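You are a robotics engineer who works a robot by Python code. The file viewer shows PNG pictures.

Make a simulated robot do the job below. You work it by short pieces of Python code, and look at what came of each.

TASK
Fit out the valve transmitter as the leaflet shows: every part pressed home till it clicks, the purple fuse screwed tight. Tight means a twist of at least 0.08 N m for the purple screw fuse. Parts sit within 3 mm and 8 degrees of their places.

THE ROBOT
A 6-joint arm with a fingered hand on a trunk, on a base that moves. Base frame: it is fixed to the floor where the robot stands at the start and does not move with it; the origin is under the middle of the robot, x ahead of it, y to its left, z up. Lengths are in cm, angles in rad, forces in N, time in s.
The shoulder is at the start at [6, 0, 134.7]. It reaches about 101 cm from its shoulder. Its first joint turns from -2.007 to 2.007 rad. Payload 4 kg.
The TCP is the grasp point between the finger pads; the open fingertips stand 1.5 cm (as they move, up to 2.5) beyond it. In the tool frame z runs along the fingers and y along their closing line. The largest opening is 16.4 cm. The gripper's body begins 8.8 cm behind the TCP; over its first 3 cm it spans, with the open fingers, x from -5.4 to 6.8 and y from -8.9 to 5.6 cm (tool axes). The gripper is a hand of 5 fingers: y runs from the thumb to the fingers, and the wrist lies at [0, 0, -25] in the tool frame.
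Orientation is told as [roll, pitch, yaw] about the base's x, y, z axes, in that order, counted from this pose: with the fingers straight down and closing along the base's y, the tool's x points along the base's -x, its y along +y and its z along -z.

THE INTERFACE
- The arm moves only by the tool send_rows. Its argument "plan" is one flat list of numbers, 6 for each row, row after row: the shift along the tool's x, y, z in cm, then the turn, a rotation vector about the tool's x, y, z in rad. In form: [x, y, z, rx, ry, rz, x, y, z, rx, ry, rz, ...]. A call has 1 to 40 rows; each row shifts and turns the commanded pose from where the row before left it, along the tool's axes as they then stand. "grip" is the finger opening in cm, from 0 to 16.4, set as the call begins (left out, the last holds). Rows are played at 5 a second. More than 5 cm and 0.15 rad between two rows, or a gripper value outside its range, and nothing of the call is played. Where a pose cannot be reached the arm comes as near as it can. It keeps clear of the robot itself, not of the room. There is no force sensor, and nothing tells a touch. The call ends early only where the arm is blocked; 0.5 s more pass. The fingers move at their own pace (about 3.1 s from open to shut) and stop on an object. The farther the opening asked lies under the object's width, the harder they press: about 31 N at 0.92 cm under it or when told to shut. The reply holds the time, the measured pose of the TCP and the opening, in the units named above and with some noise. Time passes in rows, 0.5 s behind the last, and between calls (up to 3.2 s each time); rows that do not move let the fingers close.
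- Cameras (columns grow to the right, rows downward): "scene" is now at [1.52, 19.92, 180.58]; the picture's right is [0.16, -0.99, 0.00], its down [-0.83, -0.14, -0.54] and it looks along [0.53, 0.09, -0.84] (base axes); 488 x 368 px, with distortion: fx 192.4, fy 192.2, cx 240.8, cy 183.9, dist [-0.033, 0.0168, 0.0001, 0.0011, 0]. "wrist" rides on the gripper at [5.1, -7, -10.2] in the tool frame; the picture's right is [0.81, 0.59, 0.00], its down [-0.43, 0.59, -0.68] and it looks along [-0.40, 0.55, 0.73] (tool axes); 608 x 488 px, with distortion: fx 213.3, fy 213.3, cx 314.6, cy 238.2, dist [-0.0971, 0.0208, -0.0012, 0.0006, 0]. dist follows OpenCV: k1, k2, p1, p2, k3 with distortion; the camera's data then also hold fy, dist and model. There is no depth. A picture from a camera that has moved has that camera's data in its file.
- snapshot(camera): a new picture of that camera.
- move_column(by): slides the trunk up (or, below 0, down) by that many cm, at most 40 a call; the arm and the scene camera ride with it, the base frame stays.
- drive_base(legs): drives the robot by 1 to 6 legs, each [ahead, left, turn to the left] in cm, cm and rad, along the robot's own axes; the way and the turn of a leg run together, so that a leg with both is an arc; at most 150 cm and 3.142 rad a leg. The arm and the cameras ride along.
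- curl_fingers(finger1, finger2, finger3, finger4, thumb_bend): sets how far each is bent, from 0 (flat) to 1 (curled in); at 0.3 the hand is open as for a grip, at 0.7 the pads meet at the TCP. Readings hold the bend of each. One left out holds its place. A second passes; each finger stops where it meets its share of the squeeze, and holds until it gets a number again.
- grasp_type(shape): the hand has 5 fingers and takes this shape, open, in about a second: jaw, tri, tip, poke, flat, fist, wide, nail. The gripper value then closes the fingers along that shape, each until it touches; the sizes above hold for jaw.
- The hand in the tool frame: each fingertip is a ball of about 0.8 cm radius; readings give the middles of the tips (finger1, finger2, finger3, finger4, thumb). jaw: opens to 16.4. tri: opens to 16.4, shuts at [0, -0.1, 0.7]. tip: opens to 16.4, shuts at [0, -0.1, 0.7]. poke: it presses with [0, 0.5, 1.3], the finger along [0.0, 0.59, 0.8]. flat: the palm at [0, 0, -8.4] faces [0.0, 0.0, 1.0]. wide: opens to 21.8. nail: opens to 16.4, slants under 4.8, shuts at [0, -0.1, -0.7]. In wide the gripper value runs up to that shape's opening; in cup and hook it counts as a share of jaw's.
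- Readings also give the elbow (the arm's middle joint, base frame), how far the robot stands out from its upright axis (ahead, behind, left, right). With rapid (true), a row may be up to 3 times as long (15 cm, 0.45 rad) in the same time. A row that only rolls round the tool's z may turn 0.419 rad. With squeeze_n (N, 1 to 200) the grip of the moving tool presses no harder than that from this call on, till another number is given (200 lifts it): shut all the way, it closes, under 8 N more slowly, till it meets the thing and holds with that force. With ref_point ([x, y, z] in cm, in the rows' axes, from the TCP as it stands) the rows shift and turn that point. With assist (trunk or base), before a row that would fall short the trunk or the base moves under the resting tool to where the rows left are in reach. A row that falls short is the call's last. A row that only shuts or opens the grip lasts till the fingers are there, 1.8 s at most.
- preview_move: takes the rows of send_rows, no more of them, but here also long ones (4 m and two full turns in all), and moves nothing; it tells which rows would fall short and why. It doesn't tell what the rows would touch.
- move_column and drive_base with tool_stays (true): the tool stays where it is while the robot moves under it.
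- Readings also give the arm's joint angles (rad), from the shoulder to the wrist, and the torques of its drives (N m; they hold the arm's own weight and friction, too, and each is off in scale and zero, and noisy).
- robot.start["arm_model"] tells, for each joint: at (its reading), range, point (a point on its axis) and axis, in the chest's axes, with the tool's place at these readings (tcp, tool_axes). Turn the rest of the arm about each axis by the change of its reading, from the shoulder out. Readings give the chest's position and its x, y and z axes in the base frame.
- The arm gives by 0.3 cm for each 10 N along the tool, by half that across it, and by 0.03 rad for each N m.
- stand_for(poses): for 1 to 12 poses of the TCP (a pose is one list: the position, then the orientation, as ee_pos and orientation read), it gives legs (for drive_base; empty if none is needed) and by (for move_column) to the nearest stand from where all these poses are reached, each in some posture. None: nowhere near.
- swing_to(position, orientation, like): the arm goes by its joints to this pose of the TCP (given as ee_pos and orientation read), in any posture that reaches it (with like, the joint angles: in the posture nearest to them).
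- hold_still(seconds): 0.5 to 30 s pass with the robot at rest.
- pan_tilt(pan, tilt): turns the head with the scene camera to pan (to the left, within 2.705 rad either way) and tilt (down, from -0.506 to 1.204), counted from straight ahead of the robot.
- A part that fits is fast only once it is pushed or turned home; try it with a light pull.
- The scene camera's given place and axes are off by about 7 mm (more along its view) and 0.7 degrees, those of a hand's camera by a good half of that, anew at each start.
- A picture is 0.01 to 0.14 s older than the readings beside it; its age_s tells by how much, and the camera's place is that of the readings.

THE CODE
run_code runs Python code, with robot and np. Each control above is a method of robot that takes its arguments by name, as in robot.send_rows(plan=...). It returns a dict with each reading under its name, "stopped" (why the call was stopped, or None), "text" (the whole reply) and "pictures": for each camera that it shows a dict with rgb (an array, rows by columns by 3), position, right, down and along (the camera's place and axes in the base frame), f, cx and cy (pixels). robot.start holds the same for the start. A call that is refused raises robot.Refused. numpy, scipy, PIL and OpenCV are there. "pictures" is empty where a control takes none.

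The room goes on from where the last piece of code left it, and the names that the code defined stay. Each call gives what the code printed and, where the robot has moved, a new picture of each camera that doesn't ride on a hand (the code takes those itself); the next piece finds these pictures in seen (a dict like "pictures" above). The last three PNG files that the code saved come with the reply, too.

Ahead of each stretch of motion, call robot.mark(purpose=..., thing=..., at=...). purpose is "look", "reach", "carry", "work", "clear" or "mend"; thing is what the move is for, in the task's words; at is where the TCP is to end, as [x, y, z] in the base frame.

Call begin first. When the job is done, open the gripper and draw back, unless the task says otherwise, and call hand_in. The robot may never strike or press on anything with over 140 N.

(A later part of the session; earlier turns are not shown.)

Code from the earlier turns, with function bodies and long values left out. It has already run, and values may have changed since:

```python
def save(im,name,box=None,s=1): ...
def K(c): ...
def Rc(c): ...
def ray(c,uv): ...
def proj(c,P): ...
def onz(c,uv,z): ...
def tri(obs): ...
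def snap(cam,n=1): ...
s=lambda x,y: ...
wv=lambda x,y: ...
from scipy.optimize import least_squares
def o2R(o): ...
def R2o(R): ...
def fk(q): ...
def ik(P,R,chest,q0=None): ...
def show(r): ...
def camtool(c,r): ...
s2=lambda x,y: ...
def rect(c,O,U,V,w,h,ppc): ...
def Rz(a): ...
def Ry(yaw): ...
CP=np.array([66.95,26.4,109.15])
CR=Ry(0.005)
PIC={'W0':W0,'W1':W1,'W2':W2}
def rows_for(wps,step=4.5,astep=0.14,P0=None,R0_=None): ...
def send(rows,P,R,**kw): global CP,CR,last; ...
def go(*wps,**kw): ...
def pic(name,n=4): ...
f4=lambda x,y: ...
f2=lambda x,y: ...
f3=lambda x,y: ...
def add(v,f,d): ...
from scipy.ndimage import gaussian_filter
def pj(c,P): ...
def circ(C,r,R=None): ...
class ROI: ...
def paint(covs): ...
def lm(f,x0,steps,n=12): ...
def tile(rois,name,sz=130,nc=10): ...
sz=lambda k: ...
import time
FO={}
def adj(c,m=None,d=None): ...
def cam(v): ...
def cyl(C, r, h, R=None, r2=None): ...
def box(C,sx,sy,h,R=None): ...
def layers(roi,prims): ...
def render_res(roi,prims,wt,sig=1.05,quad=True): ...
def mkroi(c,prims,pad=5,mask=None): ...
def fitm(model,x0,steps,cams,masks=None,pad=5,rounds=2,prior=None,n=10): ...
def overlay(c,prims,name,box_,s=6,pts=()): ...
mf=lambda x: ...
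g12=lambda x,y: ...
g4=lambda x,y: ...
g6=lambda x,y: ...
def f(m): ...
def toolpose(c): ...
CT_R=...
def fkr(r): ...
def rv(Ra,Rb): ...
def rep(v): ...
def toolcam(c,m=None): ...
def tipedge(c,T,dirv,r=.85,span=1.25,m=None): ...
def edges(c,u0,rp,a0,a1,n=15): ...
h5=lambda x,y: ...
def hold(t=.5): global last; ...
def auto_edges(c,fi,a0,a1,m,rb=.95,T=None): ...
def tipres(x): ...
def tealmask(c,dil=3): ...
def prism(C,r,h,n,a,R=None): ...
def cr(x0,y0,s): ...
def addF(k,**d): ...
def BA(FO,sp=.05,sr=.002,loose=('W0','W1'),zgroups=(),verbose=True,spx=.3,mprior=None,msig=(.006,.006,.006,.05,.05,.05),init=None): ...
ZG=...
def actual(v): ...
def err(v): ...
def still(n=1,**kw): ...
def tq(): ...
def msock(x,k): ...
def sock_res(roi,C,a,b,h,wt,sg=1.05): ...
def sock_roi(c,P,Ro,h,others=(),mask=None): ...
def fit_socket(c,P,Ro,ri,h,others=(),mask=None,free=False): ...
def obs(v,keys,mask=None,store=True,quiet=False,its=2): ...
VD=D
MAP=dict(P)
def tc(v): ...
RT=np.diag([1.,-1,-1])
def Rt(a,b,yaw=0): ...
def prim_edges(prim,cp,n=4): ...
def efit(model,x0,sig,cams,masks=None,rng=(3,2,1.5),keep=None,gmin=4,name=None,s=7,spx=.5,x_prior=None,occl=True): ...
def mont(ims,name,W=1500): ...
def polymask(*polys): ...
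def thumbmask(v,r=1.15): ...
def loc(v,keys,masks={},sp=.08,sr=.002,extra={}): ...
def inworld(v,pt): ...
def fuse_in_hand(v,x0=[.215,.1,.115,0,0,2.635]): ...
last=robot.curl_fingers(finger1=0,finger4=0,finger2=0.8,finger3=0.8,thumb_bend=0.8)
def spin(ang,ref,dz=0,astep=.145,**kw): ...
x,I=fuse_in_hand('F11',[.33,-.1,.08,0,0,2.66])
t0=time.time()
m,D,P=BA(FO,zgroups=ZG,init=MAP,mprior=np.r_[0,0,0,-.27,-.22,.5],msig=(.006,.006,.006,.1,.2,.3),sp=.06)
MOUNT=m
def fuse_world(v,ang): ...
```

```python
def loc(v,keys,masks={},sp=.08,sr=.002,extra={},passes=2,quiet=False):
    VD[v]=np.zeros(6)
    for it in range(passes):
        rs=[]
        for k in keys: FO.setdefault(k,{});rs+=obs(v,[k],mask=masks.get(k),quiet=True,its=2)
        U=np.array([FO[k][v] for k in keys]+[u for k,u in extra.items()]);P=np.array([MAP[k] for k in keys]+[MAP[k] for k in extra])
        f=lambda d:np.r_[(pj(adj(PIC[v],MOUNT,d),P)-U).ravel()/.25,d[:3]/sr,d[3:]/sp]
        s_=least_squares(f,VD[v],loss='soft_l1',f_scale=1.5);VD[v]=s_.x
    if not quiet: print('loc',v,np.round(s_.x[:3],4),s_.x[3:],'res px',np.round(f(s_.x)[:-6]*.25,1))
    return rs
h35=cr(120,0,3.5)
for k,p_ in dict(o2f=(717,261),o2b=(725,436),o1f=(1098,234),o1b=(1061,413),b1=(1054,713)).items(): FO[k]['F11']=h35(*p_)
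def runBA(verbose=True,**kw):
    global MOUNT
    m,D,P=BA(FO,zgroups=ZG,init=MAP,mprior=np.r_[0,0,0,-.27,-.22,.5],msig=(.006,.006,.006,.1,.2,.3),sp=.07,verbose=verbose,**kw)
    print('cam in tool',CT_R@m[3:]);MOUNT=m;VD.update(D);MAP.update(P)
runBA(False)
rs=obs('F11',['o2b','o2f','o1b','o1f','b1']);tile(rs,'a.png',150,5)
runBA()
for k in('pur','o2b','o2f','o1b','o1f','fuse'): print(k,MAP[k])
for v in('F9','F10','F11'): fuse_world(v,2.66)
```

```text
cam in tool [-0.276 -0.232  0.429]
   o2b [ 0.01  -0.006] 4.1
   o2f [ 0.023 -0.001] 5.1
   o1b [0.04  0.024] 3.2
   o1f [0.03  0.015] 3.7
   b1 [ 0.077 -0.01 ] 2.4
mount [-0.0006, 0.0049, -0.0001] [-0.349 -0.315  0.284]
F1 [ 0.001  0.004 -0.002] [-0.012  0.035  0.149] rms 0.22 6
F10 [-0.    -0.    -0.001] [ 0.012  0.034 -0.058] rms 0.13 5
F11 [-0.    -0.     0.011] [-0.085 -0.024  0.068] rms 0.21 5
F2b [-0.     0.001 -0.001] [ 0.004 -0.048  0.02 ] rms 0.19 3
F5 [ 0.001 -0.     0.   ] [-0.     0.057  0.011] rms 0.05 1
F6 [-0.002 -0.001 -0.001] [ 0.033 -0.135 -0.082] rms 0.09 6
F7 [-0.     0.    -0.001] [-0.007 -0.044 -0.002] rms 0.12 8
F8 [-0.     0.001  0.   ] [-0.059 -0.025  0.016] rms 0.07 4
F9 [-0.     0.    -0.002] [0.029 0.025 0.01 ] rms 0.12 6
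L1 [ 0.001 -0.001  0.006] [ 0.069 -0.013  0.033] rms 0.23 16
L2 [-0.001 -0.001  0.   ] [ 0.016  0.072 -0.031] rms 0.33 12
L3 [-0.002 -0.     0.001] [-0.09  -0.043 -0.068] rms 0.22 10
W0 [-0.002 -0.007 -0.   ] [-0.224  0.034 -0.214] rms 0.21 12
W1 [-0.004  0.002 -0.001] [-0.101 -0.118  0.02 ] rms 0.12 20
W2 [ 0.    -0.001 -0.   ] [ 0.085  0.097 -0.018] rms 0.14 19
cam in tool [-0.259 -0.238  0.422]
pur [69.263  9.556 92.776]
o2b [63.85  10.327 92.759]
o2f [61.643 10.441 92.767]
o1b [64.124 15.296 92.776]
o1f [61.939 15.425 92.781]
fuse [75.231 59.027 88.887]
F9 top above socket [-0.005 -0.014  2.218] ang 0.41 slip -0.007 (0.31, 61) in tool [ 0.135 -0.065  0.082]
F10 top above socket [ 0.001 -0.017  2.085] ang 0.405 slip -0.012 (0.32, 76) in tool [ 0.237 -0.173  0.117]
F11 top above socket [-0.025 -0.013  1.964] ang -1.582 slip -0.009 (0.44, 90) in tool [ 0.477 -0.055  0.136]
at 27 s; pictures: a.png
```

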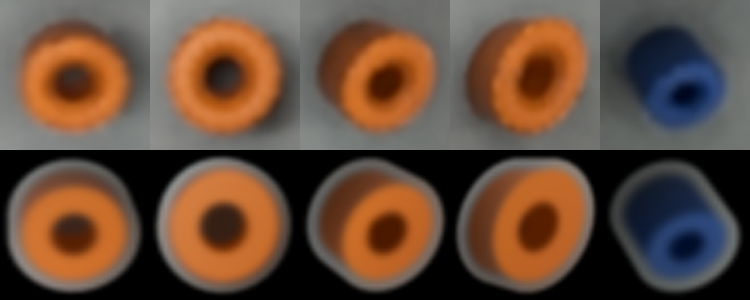

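```python
def spin(ang,ref,dz=0,shift=(0,0,0),astep=.145,**kw):
    n=int(np.ceil(abs(ang)/astep))+1;ref=np.array(ref,float);ctr=CP+CR@ref;sh=CR@np.array(shift,float);wps=[]
    w=np.r_[np.ones(n-2),.7,.3];s_=np.cumsum(w)/w.sum()
    for i,t in enumerate(s_):
        R=CR@Rz(ang*t);wps.append((ctr-R@ref+[0,0,dz*t]+sh*min(1,(i+1)/3),R))
    rows,P,R=rows_for(wps,astep=.149);return send(rows,P,R,**kw)
spin(1.8,[.3,-.1,0],dz=-.15,shift=[.15,0,0]);c=pic('F12');rep('F12');print(tq(),last['fingertips'],last['bend'])
x,I=fuse_in_hand('F12',[.33,-.1,.08,0,0,2.66]);print(inworld('F12',x[:3])-MAP['pur'])
save(overlay(cam('F12'),[cyl(MAP[k],sz(k)[0],1) for k in ('pur','b1','b2','o1b','o1f','white','brown','k1')],None,(120,0,520,330),3.5),'a.png');mont(I,'b.png')
```

```text
t 30.4 cmd [68.963  9.399 94.6  ] err [-0.333 -0.239  0.13 ] rot err [-0.001  0.002  0.   ] grip 9.7 
F12 cam-cmd [-0.062 -0.284  0.196] [-0.003 -0.     0.003] | ee-cam [-0.271  0.044 -0.066] [ 0.002  0.002 -0.003] | fk-cam [-0.359 -0.089 -0.053] [ 0.002  0.001 -0.002]
[-1.64, -17.42, 0.22, -5.04, 0.61, 0.19, 0.24] [[10.96, -3.61, -1.06], [1.24, 1.57, 0.87], [-0.61, 1.23, 0.46], [-10.92, -3.65, -0.93], [-0.07, -2.1, 0.82]] [0.09, 0.63, 0.68, 0.09, 0.66]
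fuse in hand [ 0.558 -0.321 -0.203 -0.016  0.02   2.698] (0.2, 92)
[0.102 0.007 2.221]
at 30 s; pictures: scene, a.png, b.png
```

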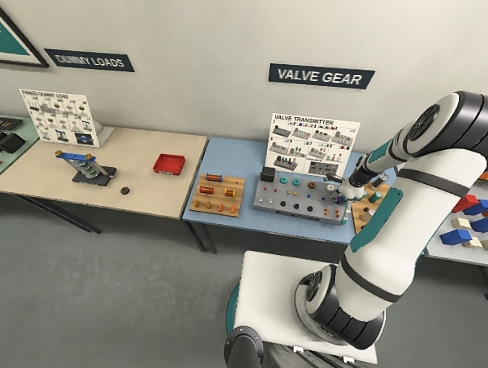

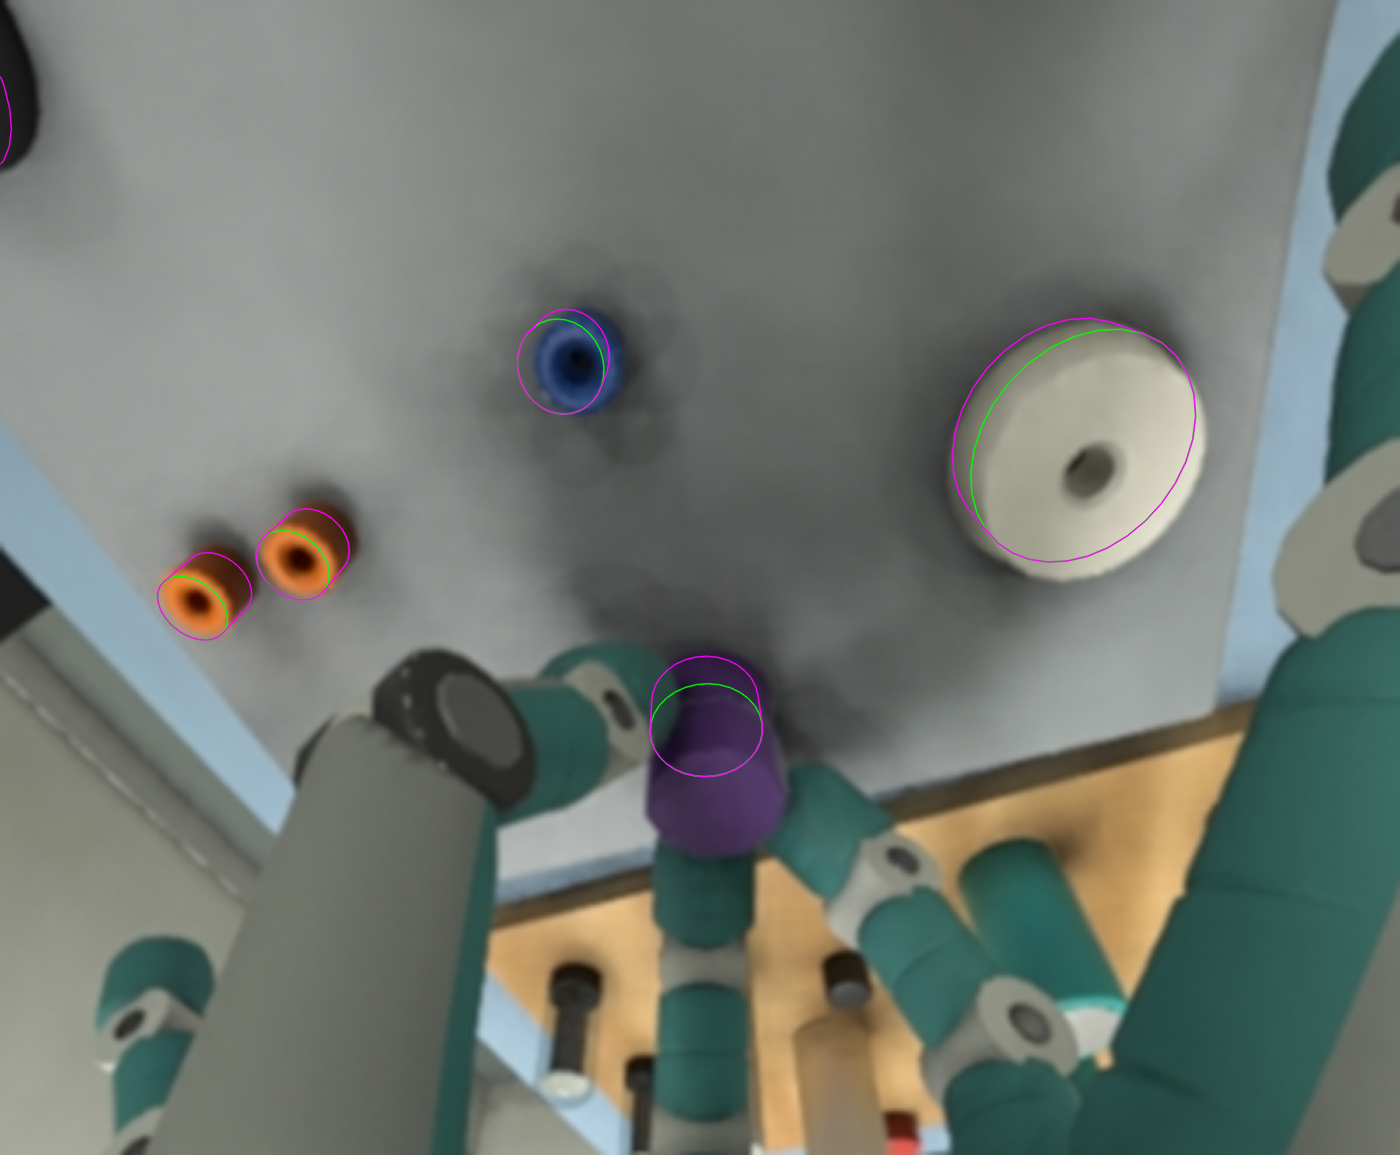

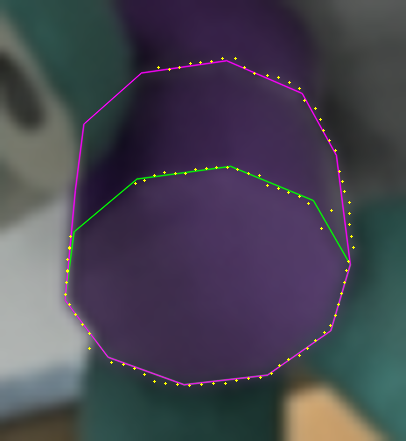

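```python
for k,p_ in dict(o1f=(197,601),o1b=(300,560),b1=(576,364),white=(1090,470)).items(): FO[k]['F12']=h35(*p_)
runBA(False,loose=('W0','W1','F11'))
rs=obs('F12',['o1b','o1f','b1','white']);tile(rs,'a.png',150,5)
runBA(loose=('W0','W1','F11'))
for k in('pur','o2b','o2f','o1b','o1f','white','b1','fuse'): print(k,MAP[k])
I=[]
for v in('F9','F10','F11','F12'): I+=fuse_world(v,2.66)[1]
mont(I,'b.png')
```

```text
cam in tool [-0.29  -0.253  0.426]
   o1b [-0.02   0.004] 4.9
   o1f [-0.032  0.015] 4.2
   b1 [-0.    -0.038] 3.6
   white [ 0.017 -0.071] 4.9
mount [-0.0012, 0.0032, -0.0018] [-0.38  -0.318  0.28 ]
F1 [ 0.     0.004 -0.001] [-0.01   0.016  0.165] rms 0.24 6
F10 [ 0.    -0.001 -0.   ] [ 0.021  0.021 -0.041] rms 0.11 5
F11 [-0.002  0.001  0.015] [-0.002  0.025  0.191] rms 0.08 5
F12 [0.    0.001 0.008] [-0.095  0.02  -0.054] rms 0.21 4
F2b [-0.     0.001 -0.001] [ 0.015 -0.065  0.028] rms 0.19 3
F5 [ 0.001 -0.     0.   ] [0.005 0.043 0.01 ] rms 0.04 1
F6 [-0.002 -0.001 -0.001] [ 0.024 -0.154 -0.06 ] rms 0.09 6
F7 [-0.     0.    -0.001] [-0.006 -0.061  0.007] rms 0.11 8
F8 [0.    0.001 0.   ] [-0.055 -0.04   0.026] rms 0.06 4
F9 [ 0.     0.    -0.002] [0.04  0.012 0.028] rms 0.11 6
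L1 [ 0.001 -0.001  0.005] [0.058 0.012 0.048] rms 0.22 16
L2 [-0.001 -0.001  0.   ] [ 0.01   0.086 -0.027] rms 0.32 12
L3 [-0.001 -0.     0.001] [-0.097 -0.04  -0.06 ] rms 0.23 10
W0 [-0.    -0.004 -0.001] [-0.201 -0.003 -0.131] rms 0.23 12
W1 [-0.004  0.002 -0.001] [-0.14  -0.069  0.016] rms 0.12 20
W2 [ 0.    -0.001 -0.001] [ 0.068  0.141 -0.014] rms 0.16 19
cam in tool [-0.282 -0.26   0.421]
pur [69.328  9.557 92.793]
o2b [63.933 10.313 92.792]
o2f [61.72  10.426 92.792]
o1b [64.188 15.313 92.8  ]
o1f [61.993 15.445 92.801]
white [76.304 12.06  92.9  ]
b1 [69.657 16.107 92.879]
fuse [75.306 58.99  88.924]
F9 top above socket [-0.008 -0.015  2.229] ang 0.409 slip -0.008 (0.32, 61) in tool [ 0.092 -0.099  0.072]
F10 top above socket [-0.001 -0.016  2.091] ang 0.398 slip -0.019 (0.34, 75) in tool [ 0.191 -0.207  0.111]
F11 top above socket [-0.027 -0.006  2.079] ang -1.575 slip -0.007 (0.43, 91) in tool [ 0.431 -0.097  0.122]
F12 top above socket [-0.024  0.028  2.165] ang 2.941 slip 0.029 (0.29, 91) in tool [ 0.546 -0.345 -0.219]
at 30 s; pictures: a.png, b.png
```

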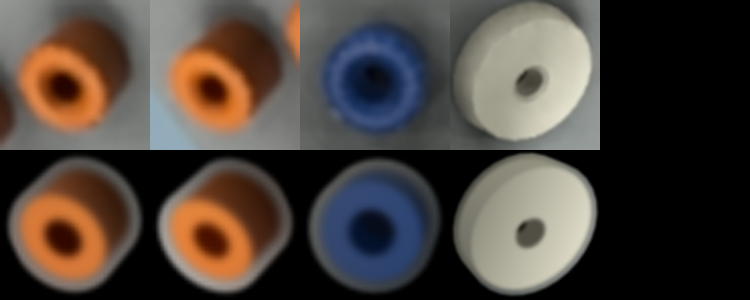

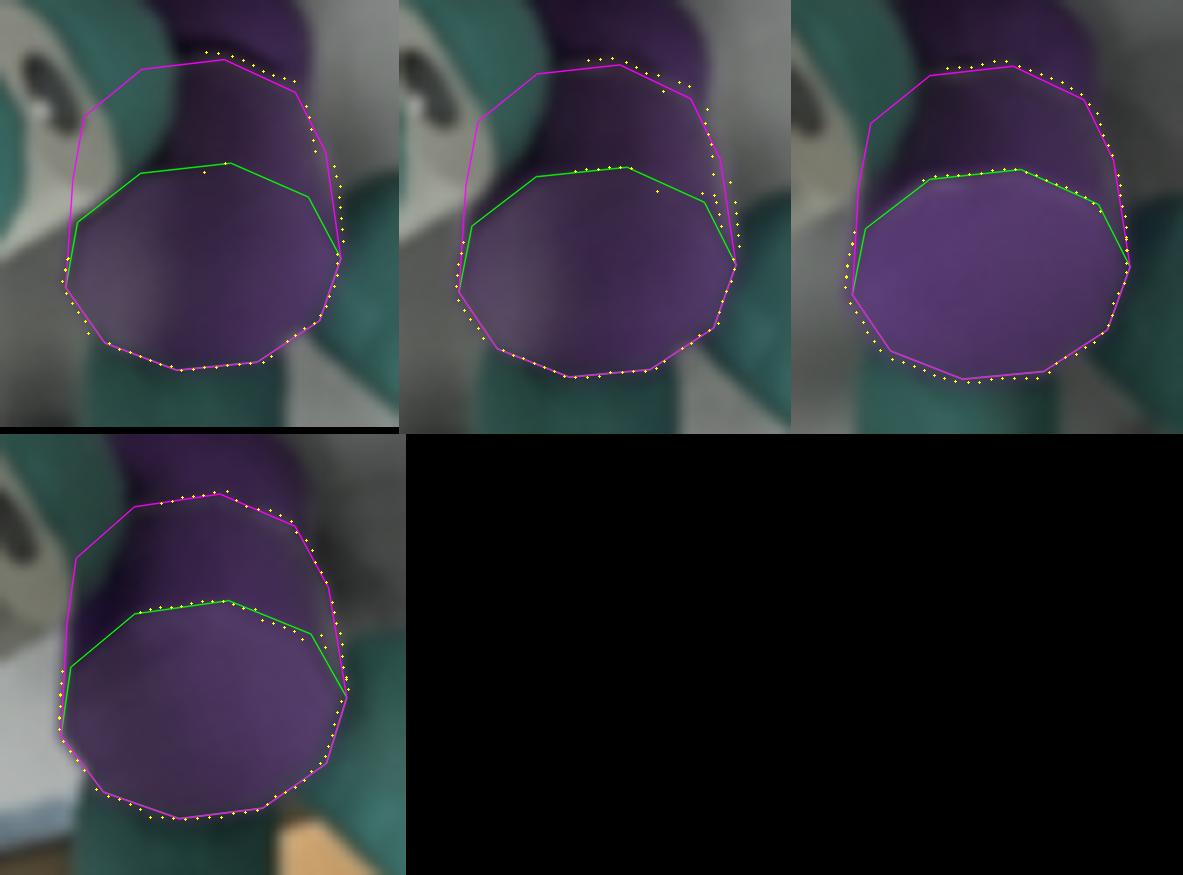

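```python
def fuse_joint(v,ang=2.66):
    p,R=actual(v);d=R@RT@np.array([np.cos(ang),np.sin(ang),0]);a=np.arctan2(d[1],d[0]);S=MAP['pur']
    mdl=lambda x:[cyl([x[0],x[1],S[2]],1.07,1.4),prism(x[:3],1.215,1.555,10,x[3])]
    x,e,I=efit(mdl,[*S[:2],S[2]+2.2,a],[.3,.3,1,1],[cam(v)],masks=[thumbmask(v)],keep=lambda pi,e:pi==1 or e[0]=='b' or e[2]=='b',rng=(4,3,2,1.5))
    print(v,'top above socket',x[:3]-S,'ang',round(x[3],3),'slip',round(x[3]-a,3),e,'in tool',R.T@(x[:3]-p));return x,I
I=[]
for v in('F8','F9','F10','F11','F12'): I+=fuse_joint(v)[1]
mont(I,'b.png')
save(np.hstack([np.clip(PIC[v]['rgb'][175:255,295:355]*2.2,0,255).astype(np.uint8) for v in('F9','F10','F11','F12')]),'a.png',None,6)
```

```text
F8 top above socket [ 0.097 -0.027  1.887] ang 0.183 slip -0.234 (0.29, 48) in tool [ 0.086 -0.156  1.451]
F9 top above socket [-0.    -0.092  2.295] ang 0.421 slip 0.004 (0.39, 76) in tool [ 0.147 -0.153  0.006]
F10 top above socket [ 0.02  -0.088  2.17 ] ang 0.398 slip -0.019 (0.27, 86) in tool [ 0.235 -0.268  0.033]
F11 top above socket [-0.236 -0.019  2.339] ang -1.566 slip 0.002 (0.16, 97) in tool [ 0.515 -0.289 -0.139]
F12 top above socket [-0.034  0.043  2.18 ] ang 2.952 slip 0.04 (0.29, 107) in tool [ 0.541 -0.362 -0.233]
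at 30 s; pictures: b.png, a.png
```

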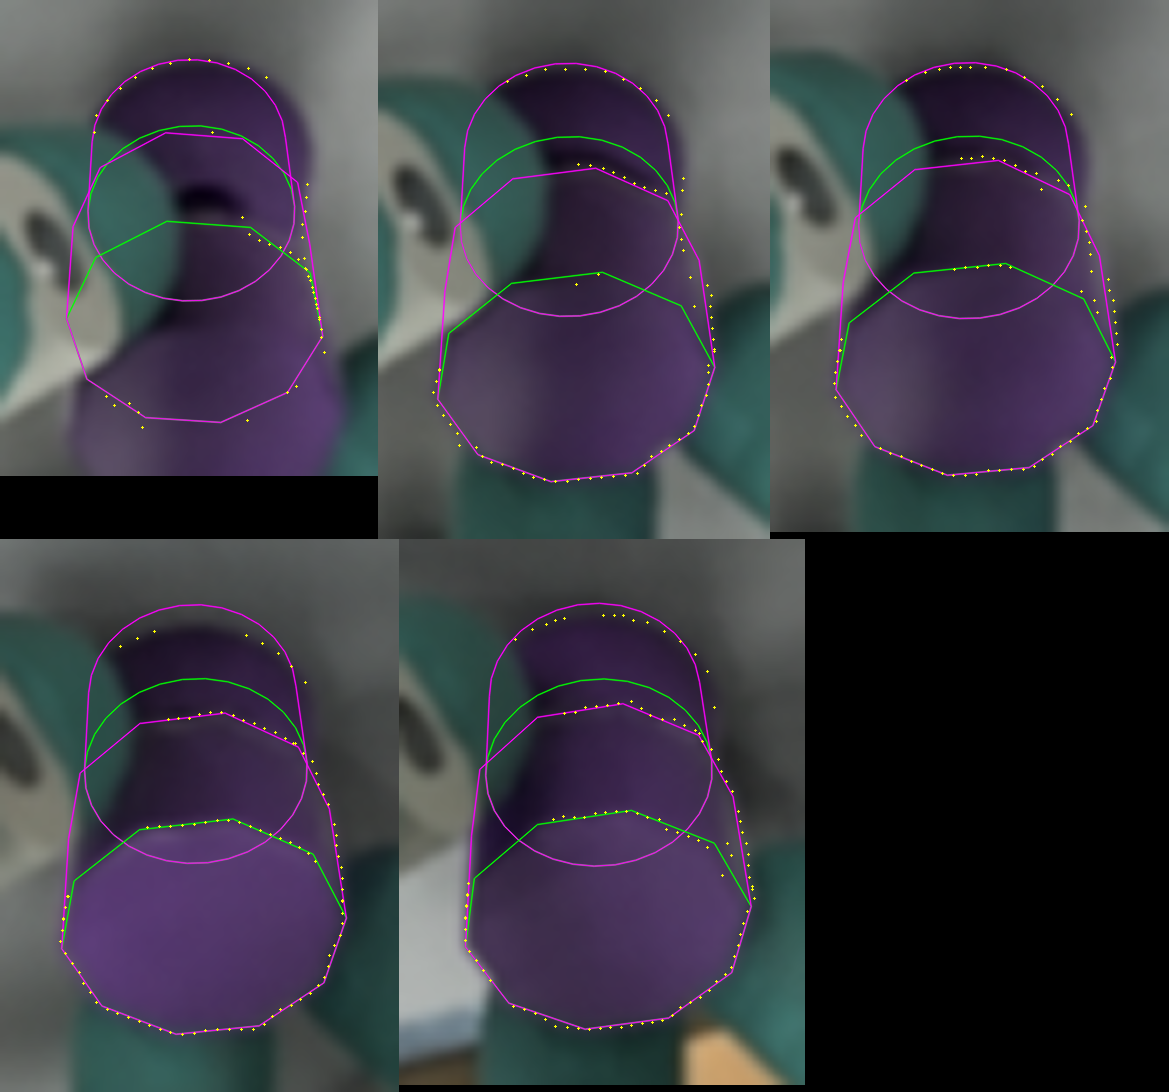

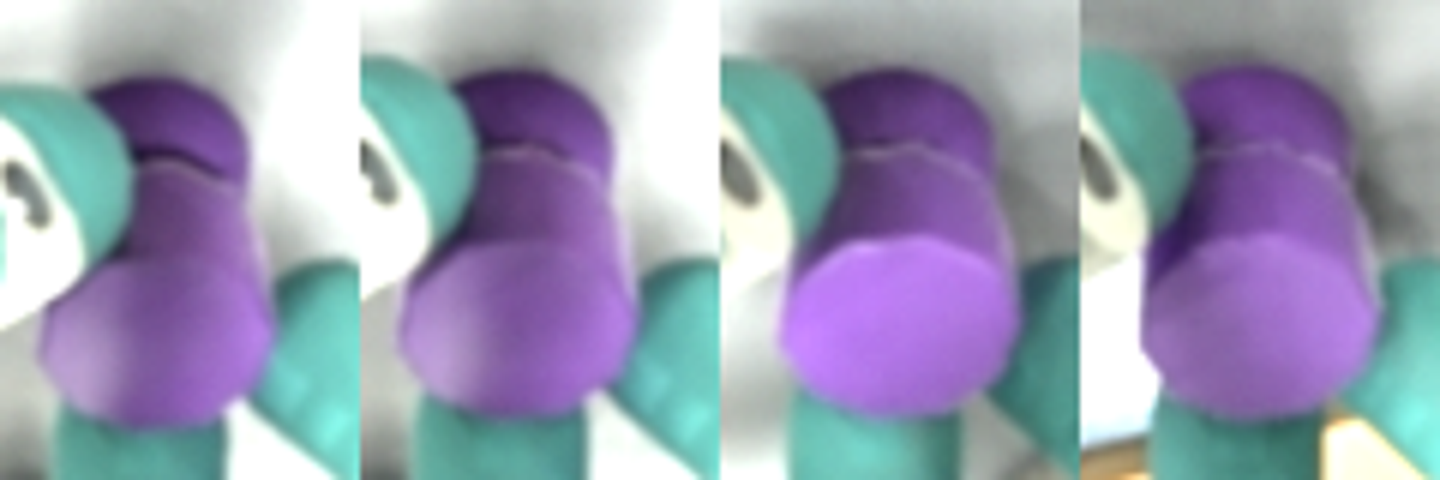

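```python
print(last["joints allow a turn about the tool's z of"],last['joint angles'])
spin(1.9,[.5,-.3,0],dz=-.1,shift=CR.T@np.array([-.03,-.12,0]));c=pic('F13');rep('F13');print(tq(),last['fingertips'],last['bend'],last["joints allow a turn about the tool's z of"])
x,I=fuse_in_hand('F13',[.5,-.33,-.2,0,0,2.69]);print(inworld('F13',x[:3])-MAP['pur'])
save(overlay(cam('F13'),[cyl(MAP[k],sz(k)[0],1) for k in ('pur','b1','b2','o1b','o1f','white','brown','k1','o2b','o2f')],None,(120,0,520,330),3.5),'a.png')
def strip(vs,name,box=(295,175,355,255),g=2.,s=6): save(np.hstack([np.clip(PIC[v]['rgb'][box[1]:box[3],box[0]:box[2]]*float(g),0,255).astype(np.uint8) for v in vs]),name,None,s)
strip(('F10','F11','F12','F13'),'b.png')
```

```text
[1.92, -3.84] [0.384, 0.641, 0.0, 1.969, -0.005, 0.532, 0.955]
t 33.7 cmd [69.091 10.215 94.5  ] err [-0.211 -0.115  0.09 ] rot err [-0.002  0.003 -0.   ] grip 9.7 
F13 cam-cmd [-0.212  0.095  0.152] [ 0.     0.005 -0.001] | ee-cam [ 0.001 -0.209 -0.062] [-0.002 -0.002  0.   ] | fk-cam [-0.025 -0.144  0.04 ] [-0.001 -0.004 -0.   ]
[0.51, -18.73, 0.05, -7.73, -0.36, -0.79, 0.29] [[10.96, -3.61, -1.06], [1.0, 1.44, 0.84], [-0.27, 1.08, 0.4], [-10.92, -3.65, -0.93], [-0.06, -2.18, 1.06]] [0.09, 0.64, 0.7, 0.09, 0.66] [0.0, -5.76]
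fuse in hand [ 0.673 -0.506 -0.208 -0.009 -0.003  2.806] (0.25, 86)
[-0.004  0.037  2.065]
at 34 s; pictures: scene, a.png, b.png
```

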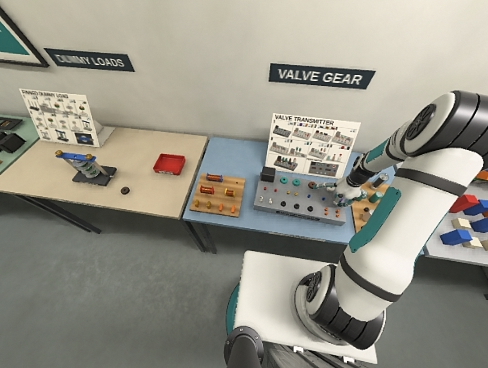

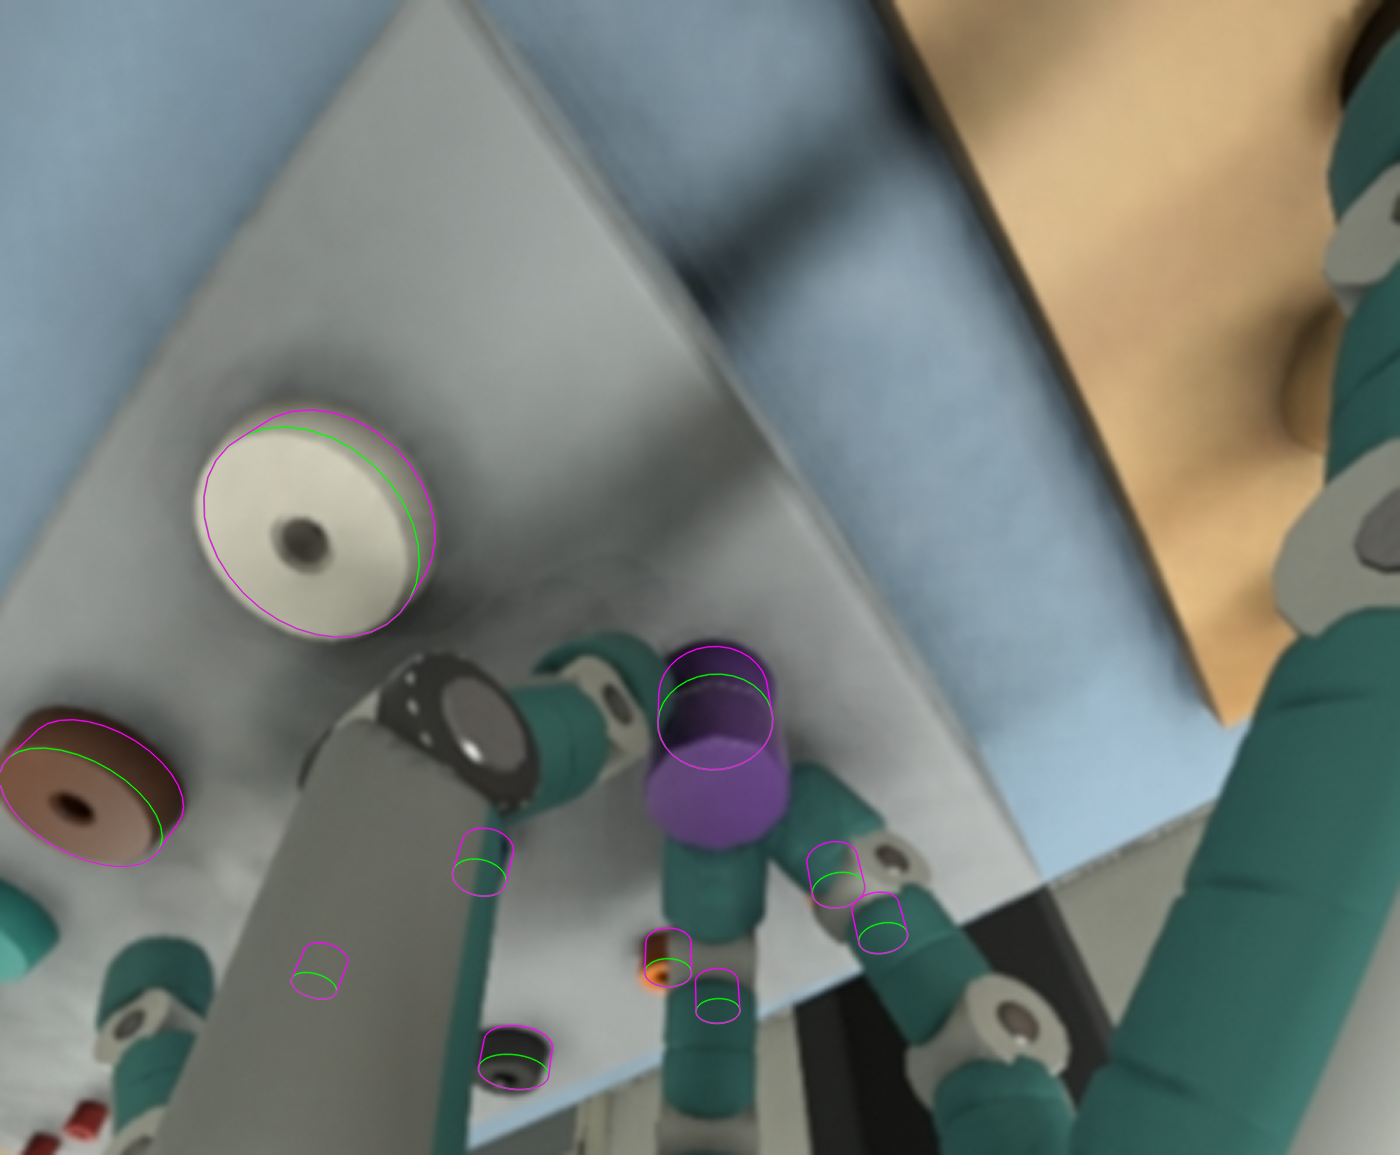

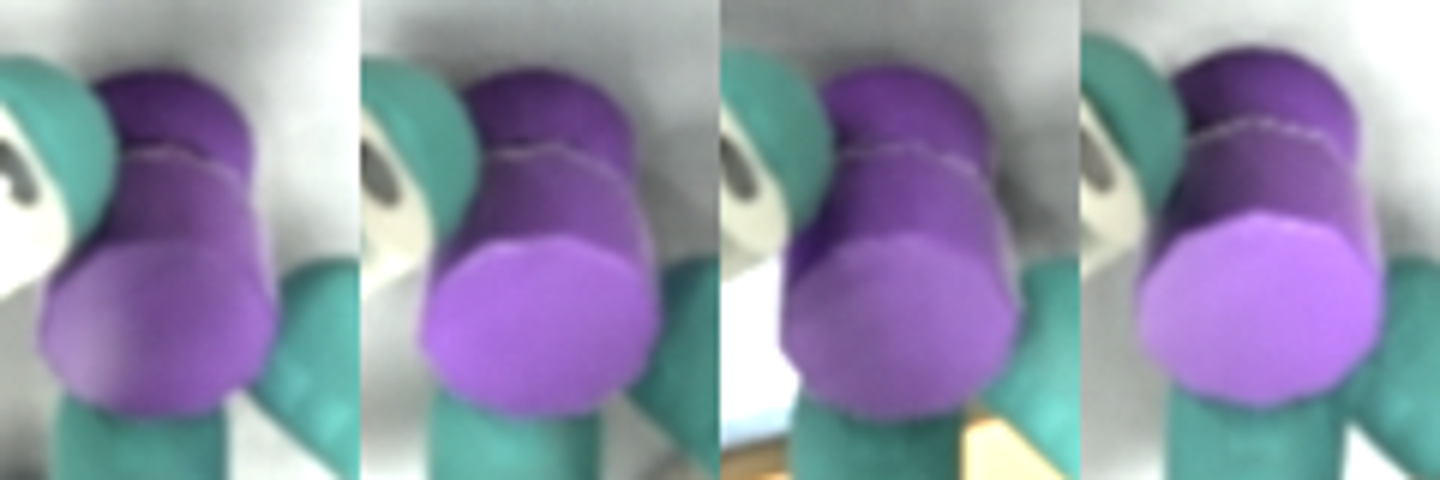

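```python
def roll_rows(ang,st=.41):
    n=int(np.ceil(abs(ang)/st))+1;w=np.r_[np.ones(n-1),.35];w=w/w.sum()*ang
    if np.abs(w).max()>.418: w=np.ones(n)/n*ang
    return [np.array([0,0,0,0,0,a]) for a in w]
rows,Pn,Rn=rows_for([(CP,None),(CP,None),([69.46,9.59,95.2],None,.6)])
r=send(rows,Pn,Rn,grip=4.2);print(r['fingertips'],r['bend'],r['shape'])
c=pic('F14');print(fuse_joint('F14',2.8)[0])
strip(('F13','F14'),'b.png',box=(270,160,380,290),g=1.5,s=6)
```

```text
t 36.2 cmd [69.46  9.59 95.2 ] err [-0.21 -0.03  0.02] rot err [-0.002  0.003  0.002] grip 4.21 
[[11.17, -3.64, -0.9], [1.7, 2.45, 0.74], [-1.65, 2.34, 0.72], [-11.31, -3.57, -1.1], [0.0, -2.86, 0.67]] [0.0, 0.59, 0.6, 0.0, 0.59] tri
F14 top above socket [-0.205  0.022  2.096] ang 1.171 slip 0.028 (0.31, 106) in tool [-0.021 -0.008  0.523]
[69.123  9.579 94.89   1.171]
at 36 s; pictures: scene, b.png
```

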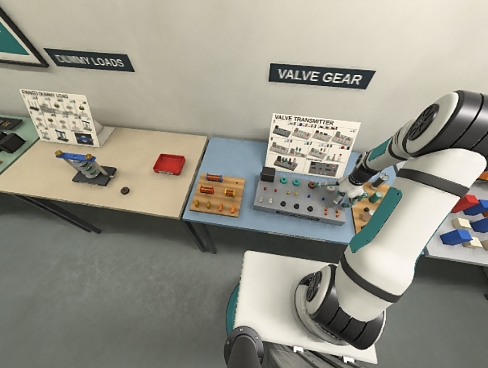

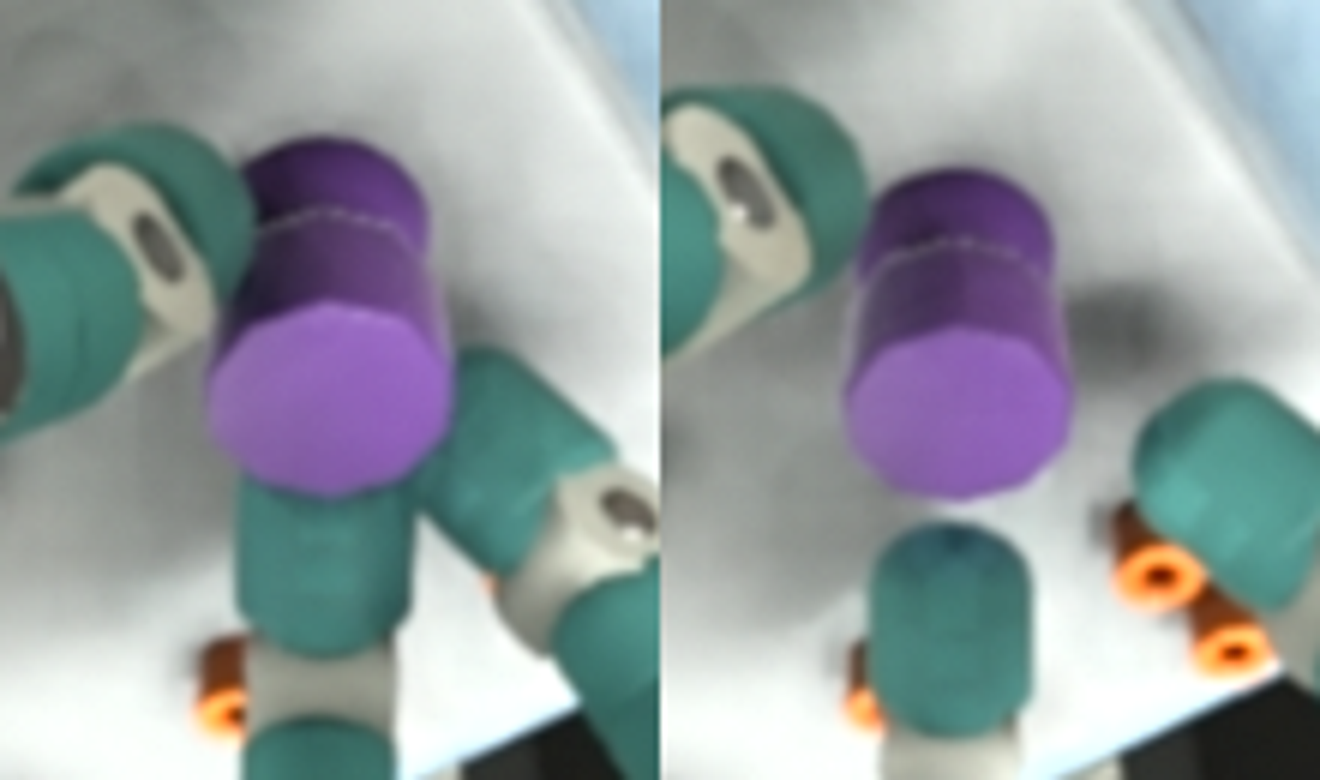

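```python
rows=roll_rows(-5.7);Rn=CR@Rz(-5.7)
rows2,Pn,Rn=rows_for([(CP+[0,0,-.4],None)],P0=CP,R0_=Rn)
r=send(rows+rows2,Pn,Rn);c=pic('F15');rep('F15');print(r['fingertips'],r['bend'])
loc('F15',['o2b','o2f','b2','y1','b1','o1b']);x,I=fuse_joint('F15',2.8+.04)
r=still(2,grip=0,squeeze_n=18);print(r['fingertips'],r['bend'],tq());pic('F16')
strip(('F15','F16'),'b.png',box=(270,160,380,290),g=1.5,s=6);mont(I,'a.png')
```

```text
t 39.7 cmd [69.46  9.59 94.8 ] err [-0.2  -0.09 -0.05] rot err [0.001 0.004 0.004] grip 4.21 
F15 cam-cmd [-0.199 -0.164  0.036] [-0.002  0.006  0.005] | ee-cam [-0.001  0.074 -0.086] [ 0.003 -0.002 -0.001] | fk-cam [-0.018 -0.072  0.09 ] [ 0.002 -0.003 -0.002]
[[11.17, -3.64, -0.9], [1.7, 2.45, 0.74], [-1.65, 2.34, 0.72], [-11.31, -3.57, -1.1], [0.0, -2.86, 0.67]] [0.0, 0.59, 0.6, 0.0, 0.59]
loc F15 [ 0.002  0.001 -0.   ] [-0.081  0.092  0.084] res px [ 0.5  0.2 -0.2 -0.   0.1 -0.  -0.1  0.1 -0.  -0.  -0.1 -0.1]
F15 top above socket [-0.001 -0.078  2.036] ang 0.542 slip -0.061 (0.34, 95) in tool [-0.052 -0.152  0.103]
t 42.4 cmd [69.46  9.59 94.8 ] err [-0.32  0.   -0.04] rot err [ 0.002  0.005 -0.   ] grip 2.08 
[[9.12, -3.04, 0.42], [1.0, 1.38, 0.68], [-0.96, 1.42, 0.61], [-8.9, -2.92, 0.51], [-0.02, -1.81, 0.66]] [0.25, 0.66, 0.66, 0.27, 0.64] [0.98, -22.66, -0.51, -7.47, -0.19, -0.41, 0.23]
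at 42 s; pictures: scene, b.png, a.png
```

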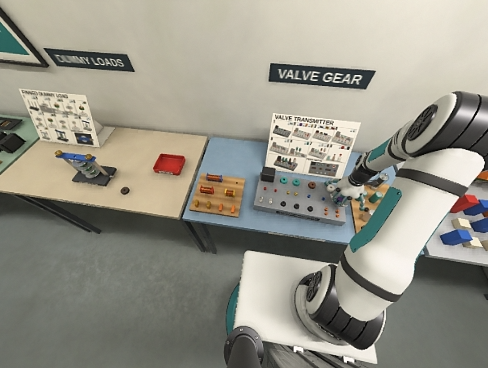

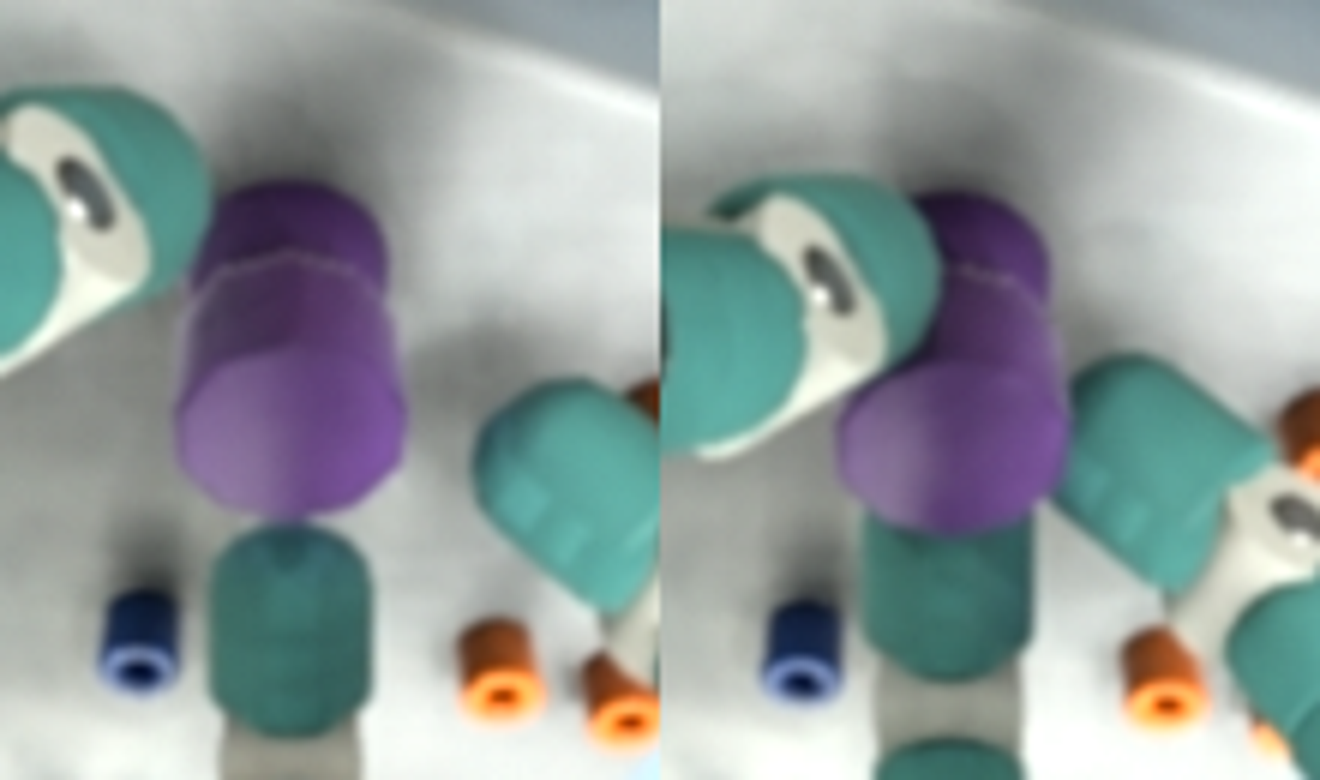

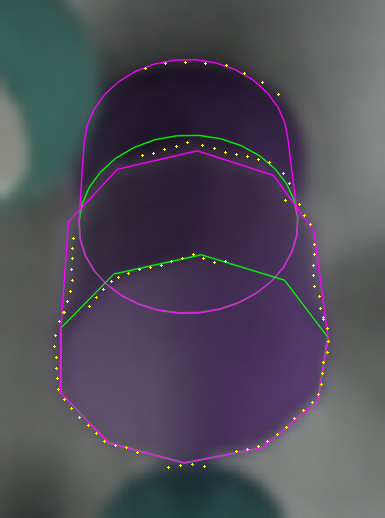

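```python
def stroke(ang,dz,st=.3,**kw):
    rows,Pn,Rn=rows_for([(CP+[0,0,dz],None)]) if dz else ([],CP,CR)
    return send(rows+roll_rows(ang,st),Pn,CR@Rz(ang),**kw)
def in_hand_ang(v,a0,z0=.1):
    x,e,I=efit(lambda x:[prism(x[:3],1.215,1.555,10,x[3],RT)],[0,0,z0,a0],[.4,.4,.3,1],[tc(v)],masks=[thumbmask(v)],rng=(4,3,2,1.5));print(v,'in hand',x,e);return x,I
xa,I=in_hand_ang('F16',2.78)
stroke(2.85,-.2);pic('F17');rep('F17');print(tq(),last['fingertips']);xb_,I2=in_hand_ang('F17',xa[3])
strip(('F16','F17'),'b.png',box=(270,160,380,290),g=1.5,s=6);mont(I+I2,'a.png')
```

```text
F16 in hand [ 0.059 -0.292 -0.288  2.814] (0.23, 64)
t 45.2 cmd [69.46  9.59 94.6 ] err [-0.16 -0.21 -0.05] rot err [-0.003  0.    -0.003] grip 2.11 
F17 cam-cmd [-0.244 -0.205  0.1  ] [-0.005 -0.001 -0.003] | ee-cam [ 0.084 -0.005 -0.15 ] [ 0.002  0.001 -0.   ] | fk-cam [ 0.011 -0.06   0.132] [ 0.001 -0.001 -0.002]
[0.98, -19.32, 0.25, -4.05, -0.08, 0.61, 0.34] [[8.97, -2.89, 0.54], [0.97, 1.4, 0.64], [-0.96, 1.42, 0.61], [-8.9, -2.92, 0.51], [-0.02, -1.81, 0.66]]
F17 in hand [ 0.065 -0.236 -0.253  2.833] (0.2, 71)
at 45 s; pictures: scene, b.png, a.png
```

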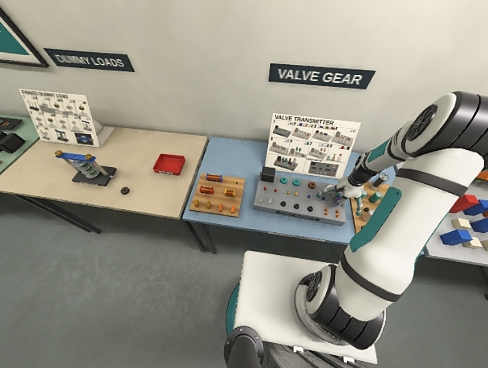

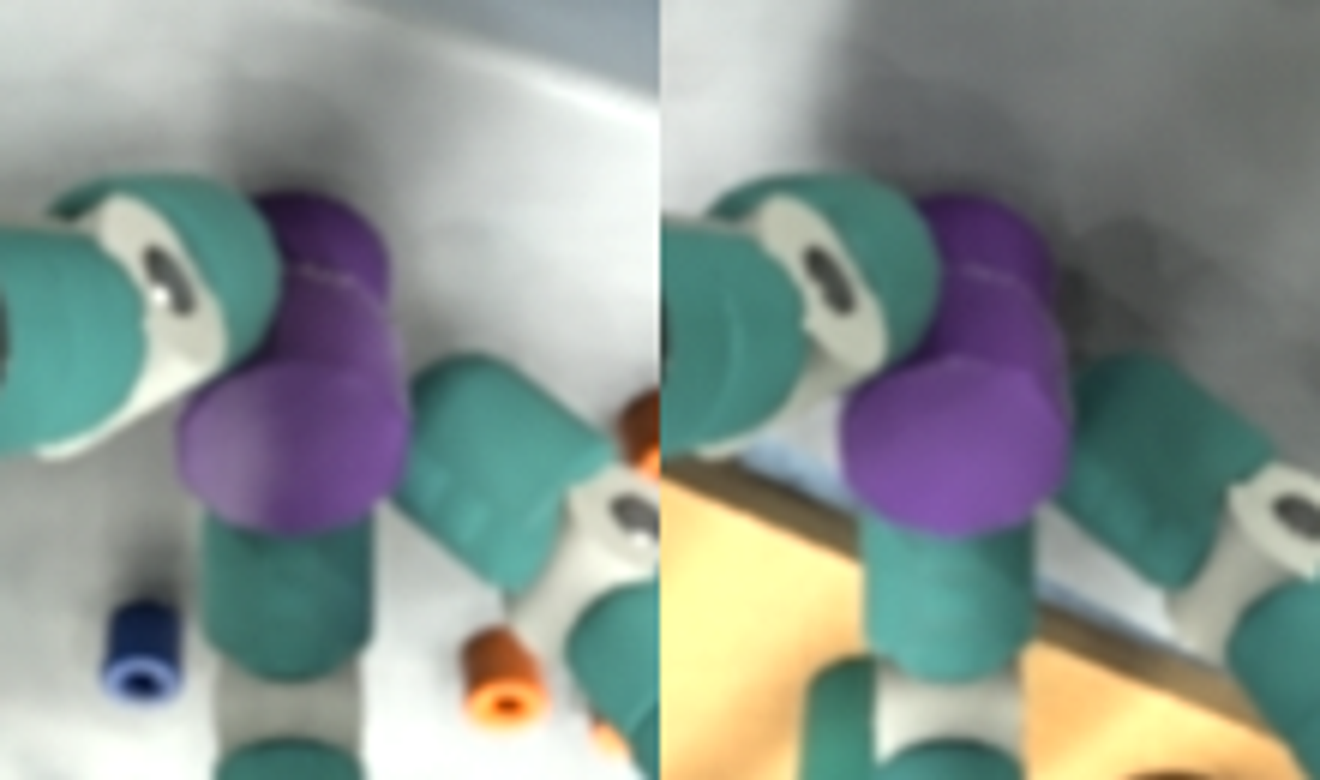

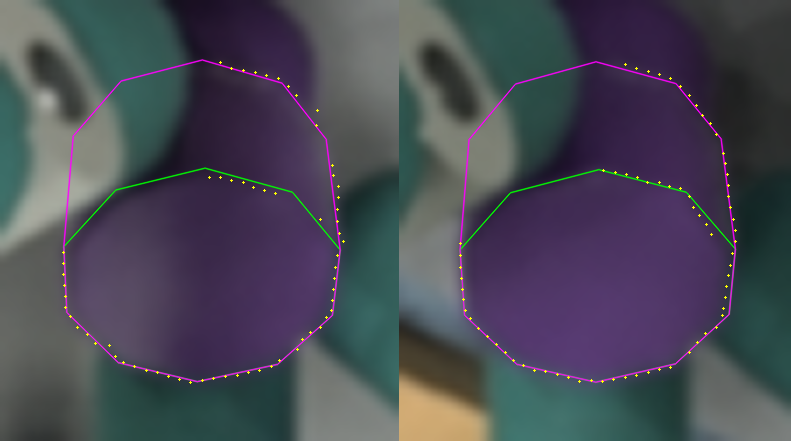

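```python
def gap(v):
    im=gaussian_filter(PIC[v]['rgb'].astype(float),(.3,1.5,0));x,_,_=efit(lambda x:[prism(x[:3],1.215,1.555,10,x[3],RT)],[0,-.1,0,2.8],[.4,.4,.3,1],[tc(v)],masks=[thumbmask(v)],rng=(4,3,2))
    return x
stroke(2.85,-.08);pic('F18');rep('F18');print(tq(),last['fingertips'],last["joints allow a turn about the tool's z of"]);xc,I2=in_hand_ang('F18',xb_[3])
loc('F18',['white','brown','k1']);x,I=fuse_joint('F18',xc[3])
strip(('F16','F17','F18'),'b.png',box=(290,175,355,260),g=1.8,s=7);mont(I+I2,'a.png')
```

```text
t 48.0 cmd [69.46  9.59 94.52] err [-0.24  0.   -0.07] rot err [-0.001  0.004 -0.001] grip 2.11 
F18 cam-cmd [-0.388 -0.102  0.158] [-0.001  0.004  0.001] | ee-cam [ 0.148  0.102 -0.228] [ 0.001  0.    -0.002] | fk-cam [ 0.125 -0.082 -0.039] [ 0.001 -0.003 -0.002]
[-0.44, -20.01, -0.44, -6.33, 0.11, -0.47, 0.37] [[8.97, -2.89, 0.54], [0.97, 1.4, 0.64], [-0.96, 1.42, 0.61], [-8.9, -2.92, 0.51], [-0.02, -1.81, 0.66]] [0.0, -5.76]
F18 in hand [-0.006 -0.141 -0.155  2.838] (0.26, 72)
loc F18 [ 0.    -0.001 -0.003] [ 0.07  -0.09  -0.102] res px [ 0.2 -0.3 -0.   0.8 -0.6 -0.2]
F18 top above socket [-0.073 -0.113  1.862] ang 1.172 slip -0.006 (0.29, 83) in tool [-0.032 -0.08  -0.087]
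at 48 s; pictures: scene, b.png, a.png
```

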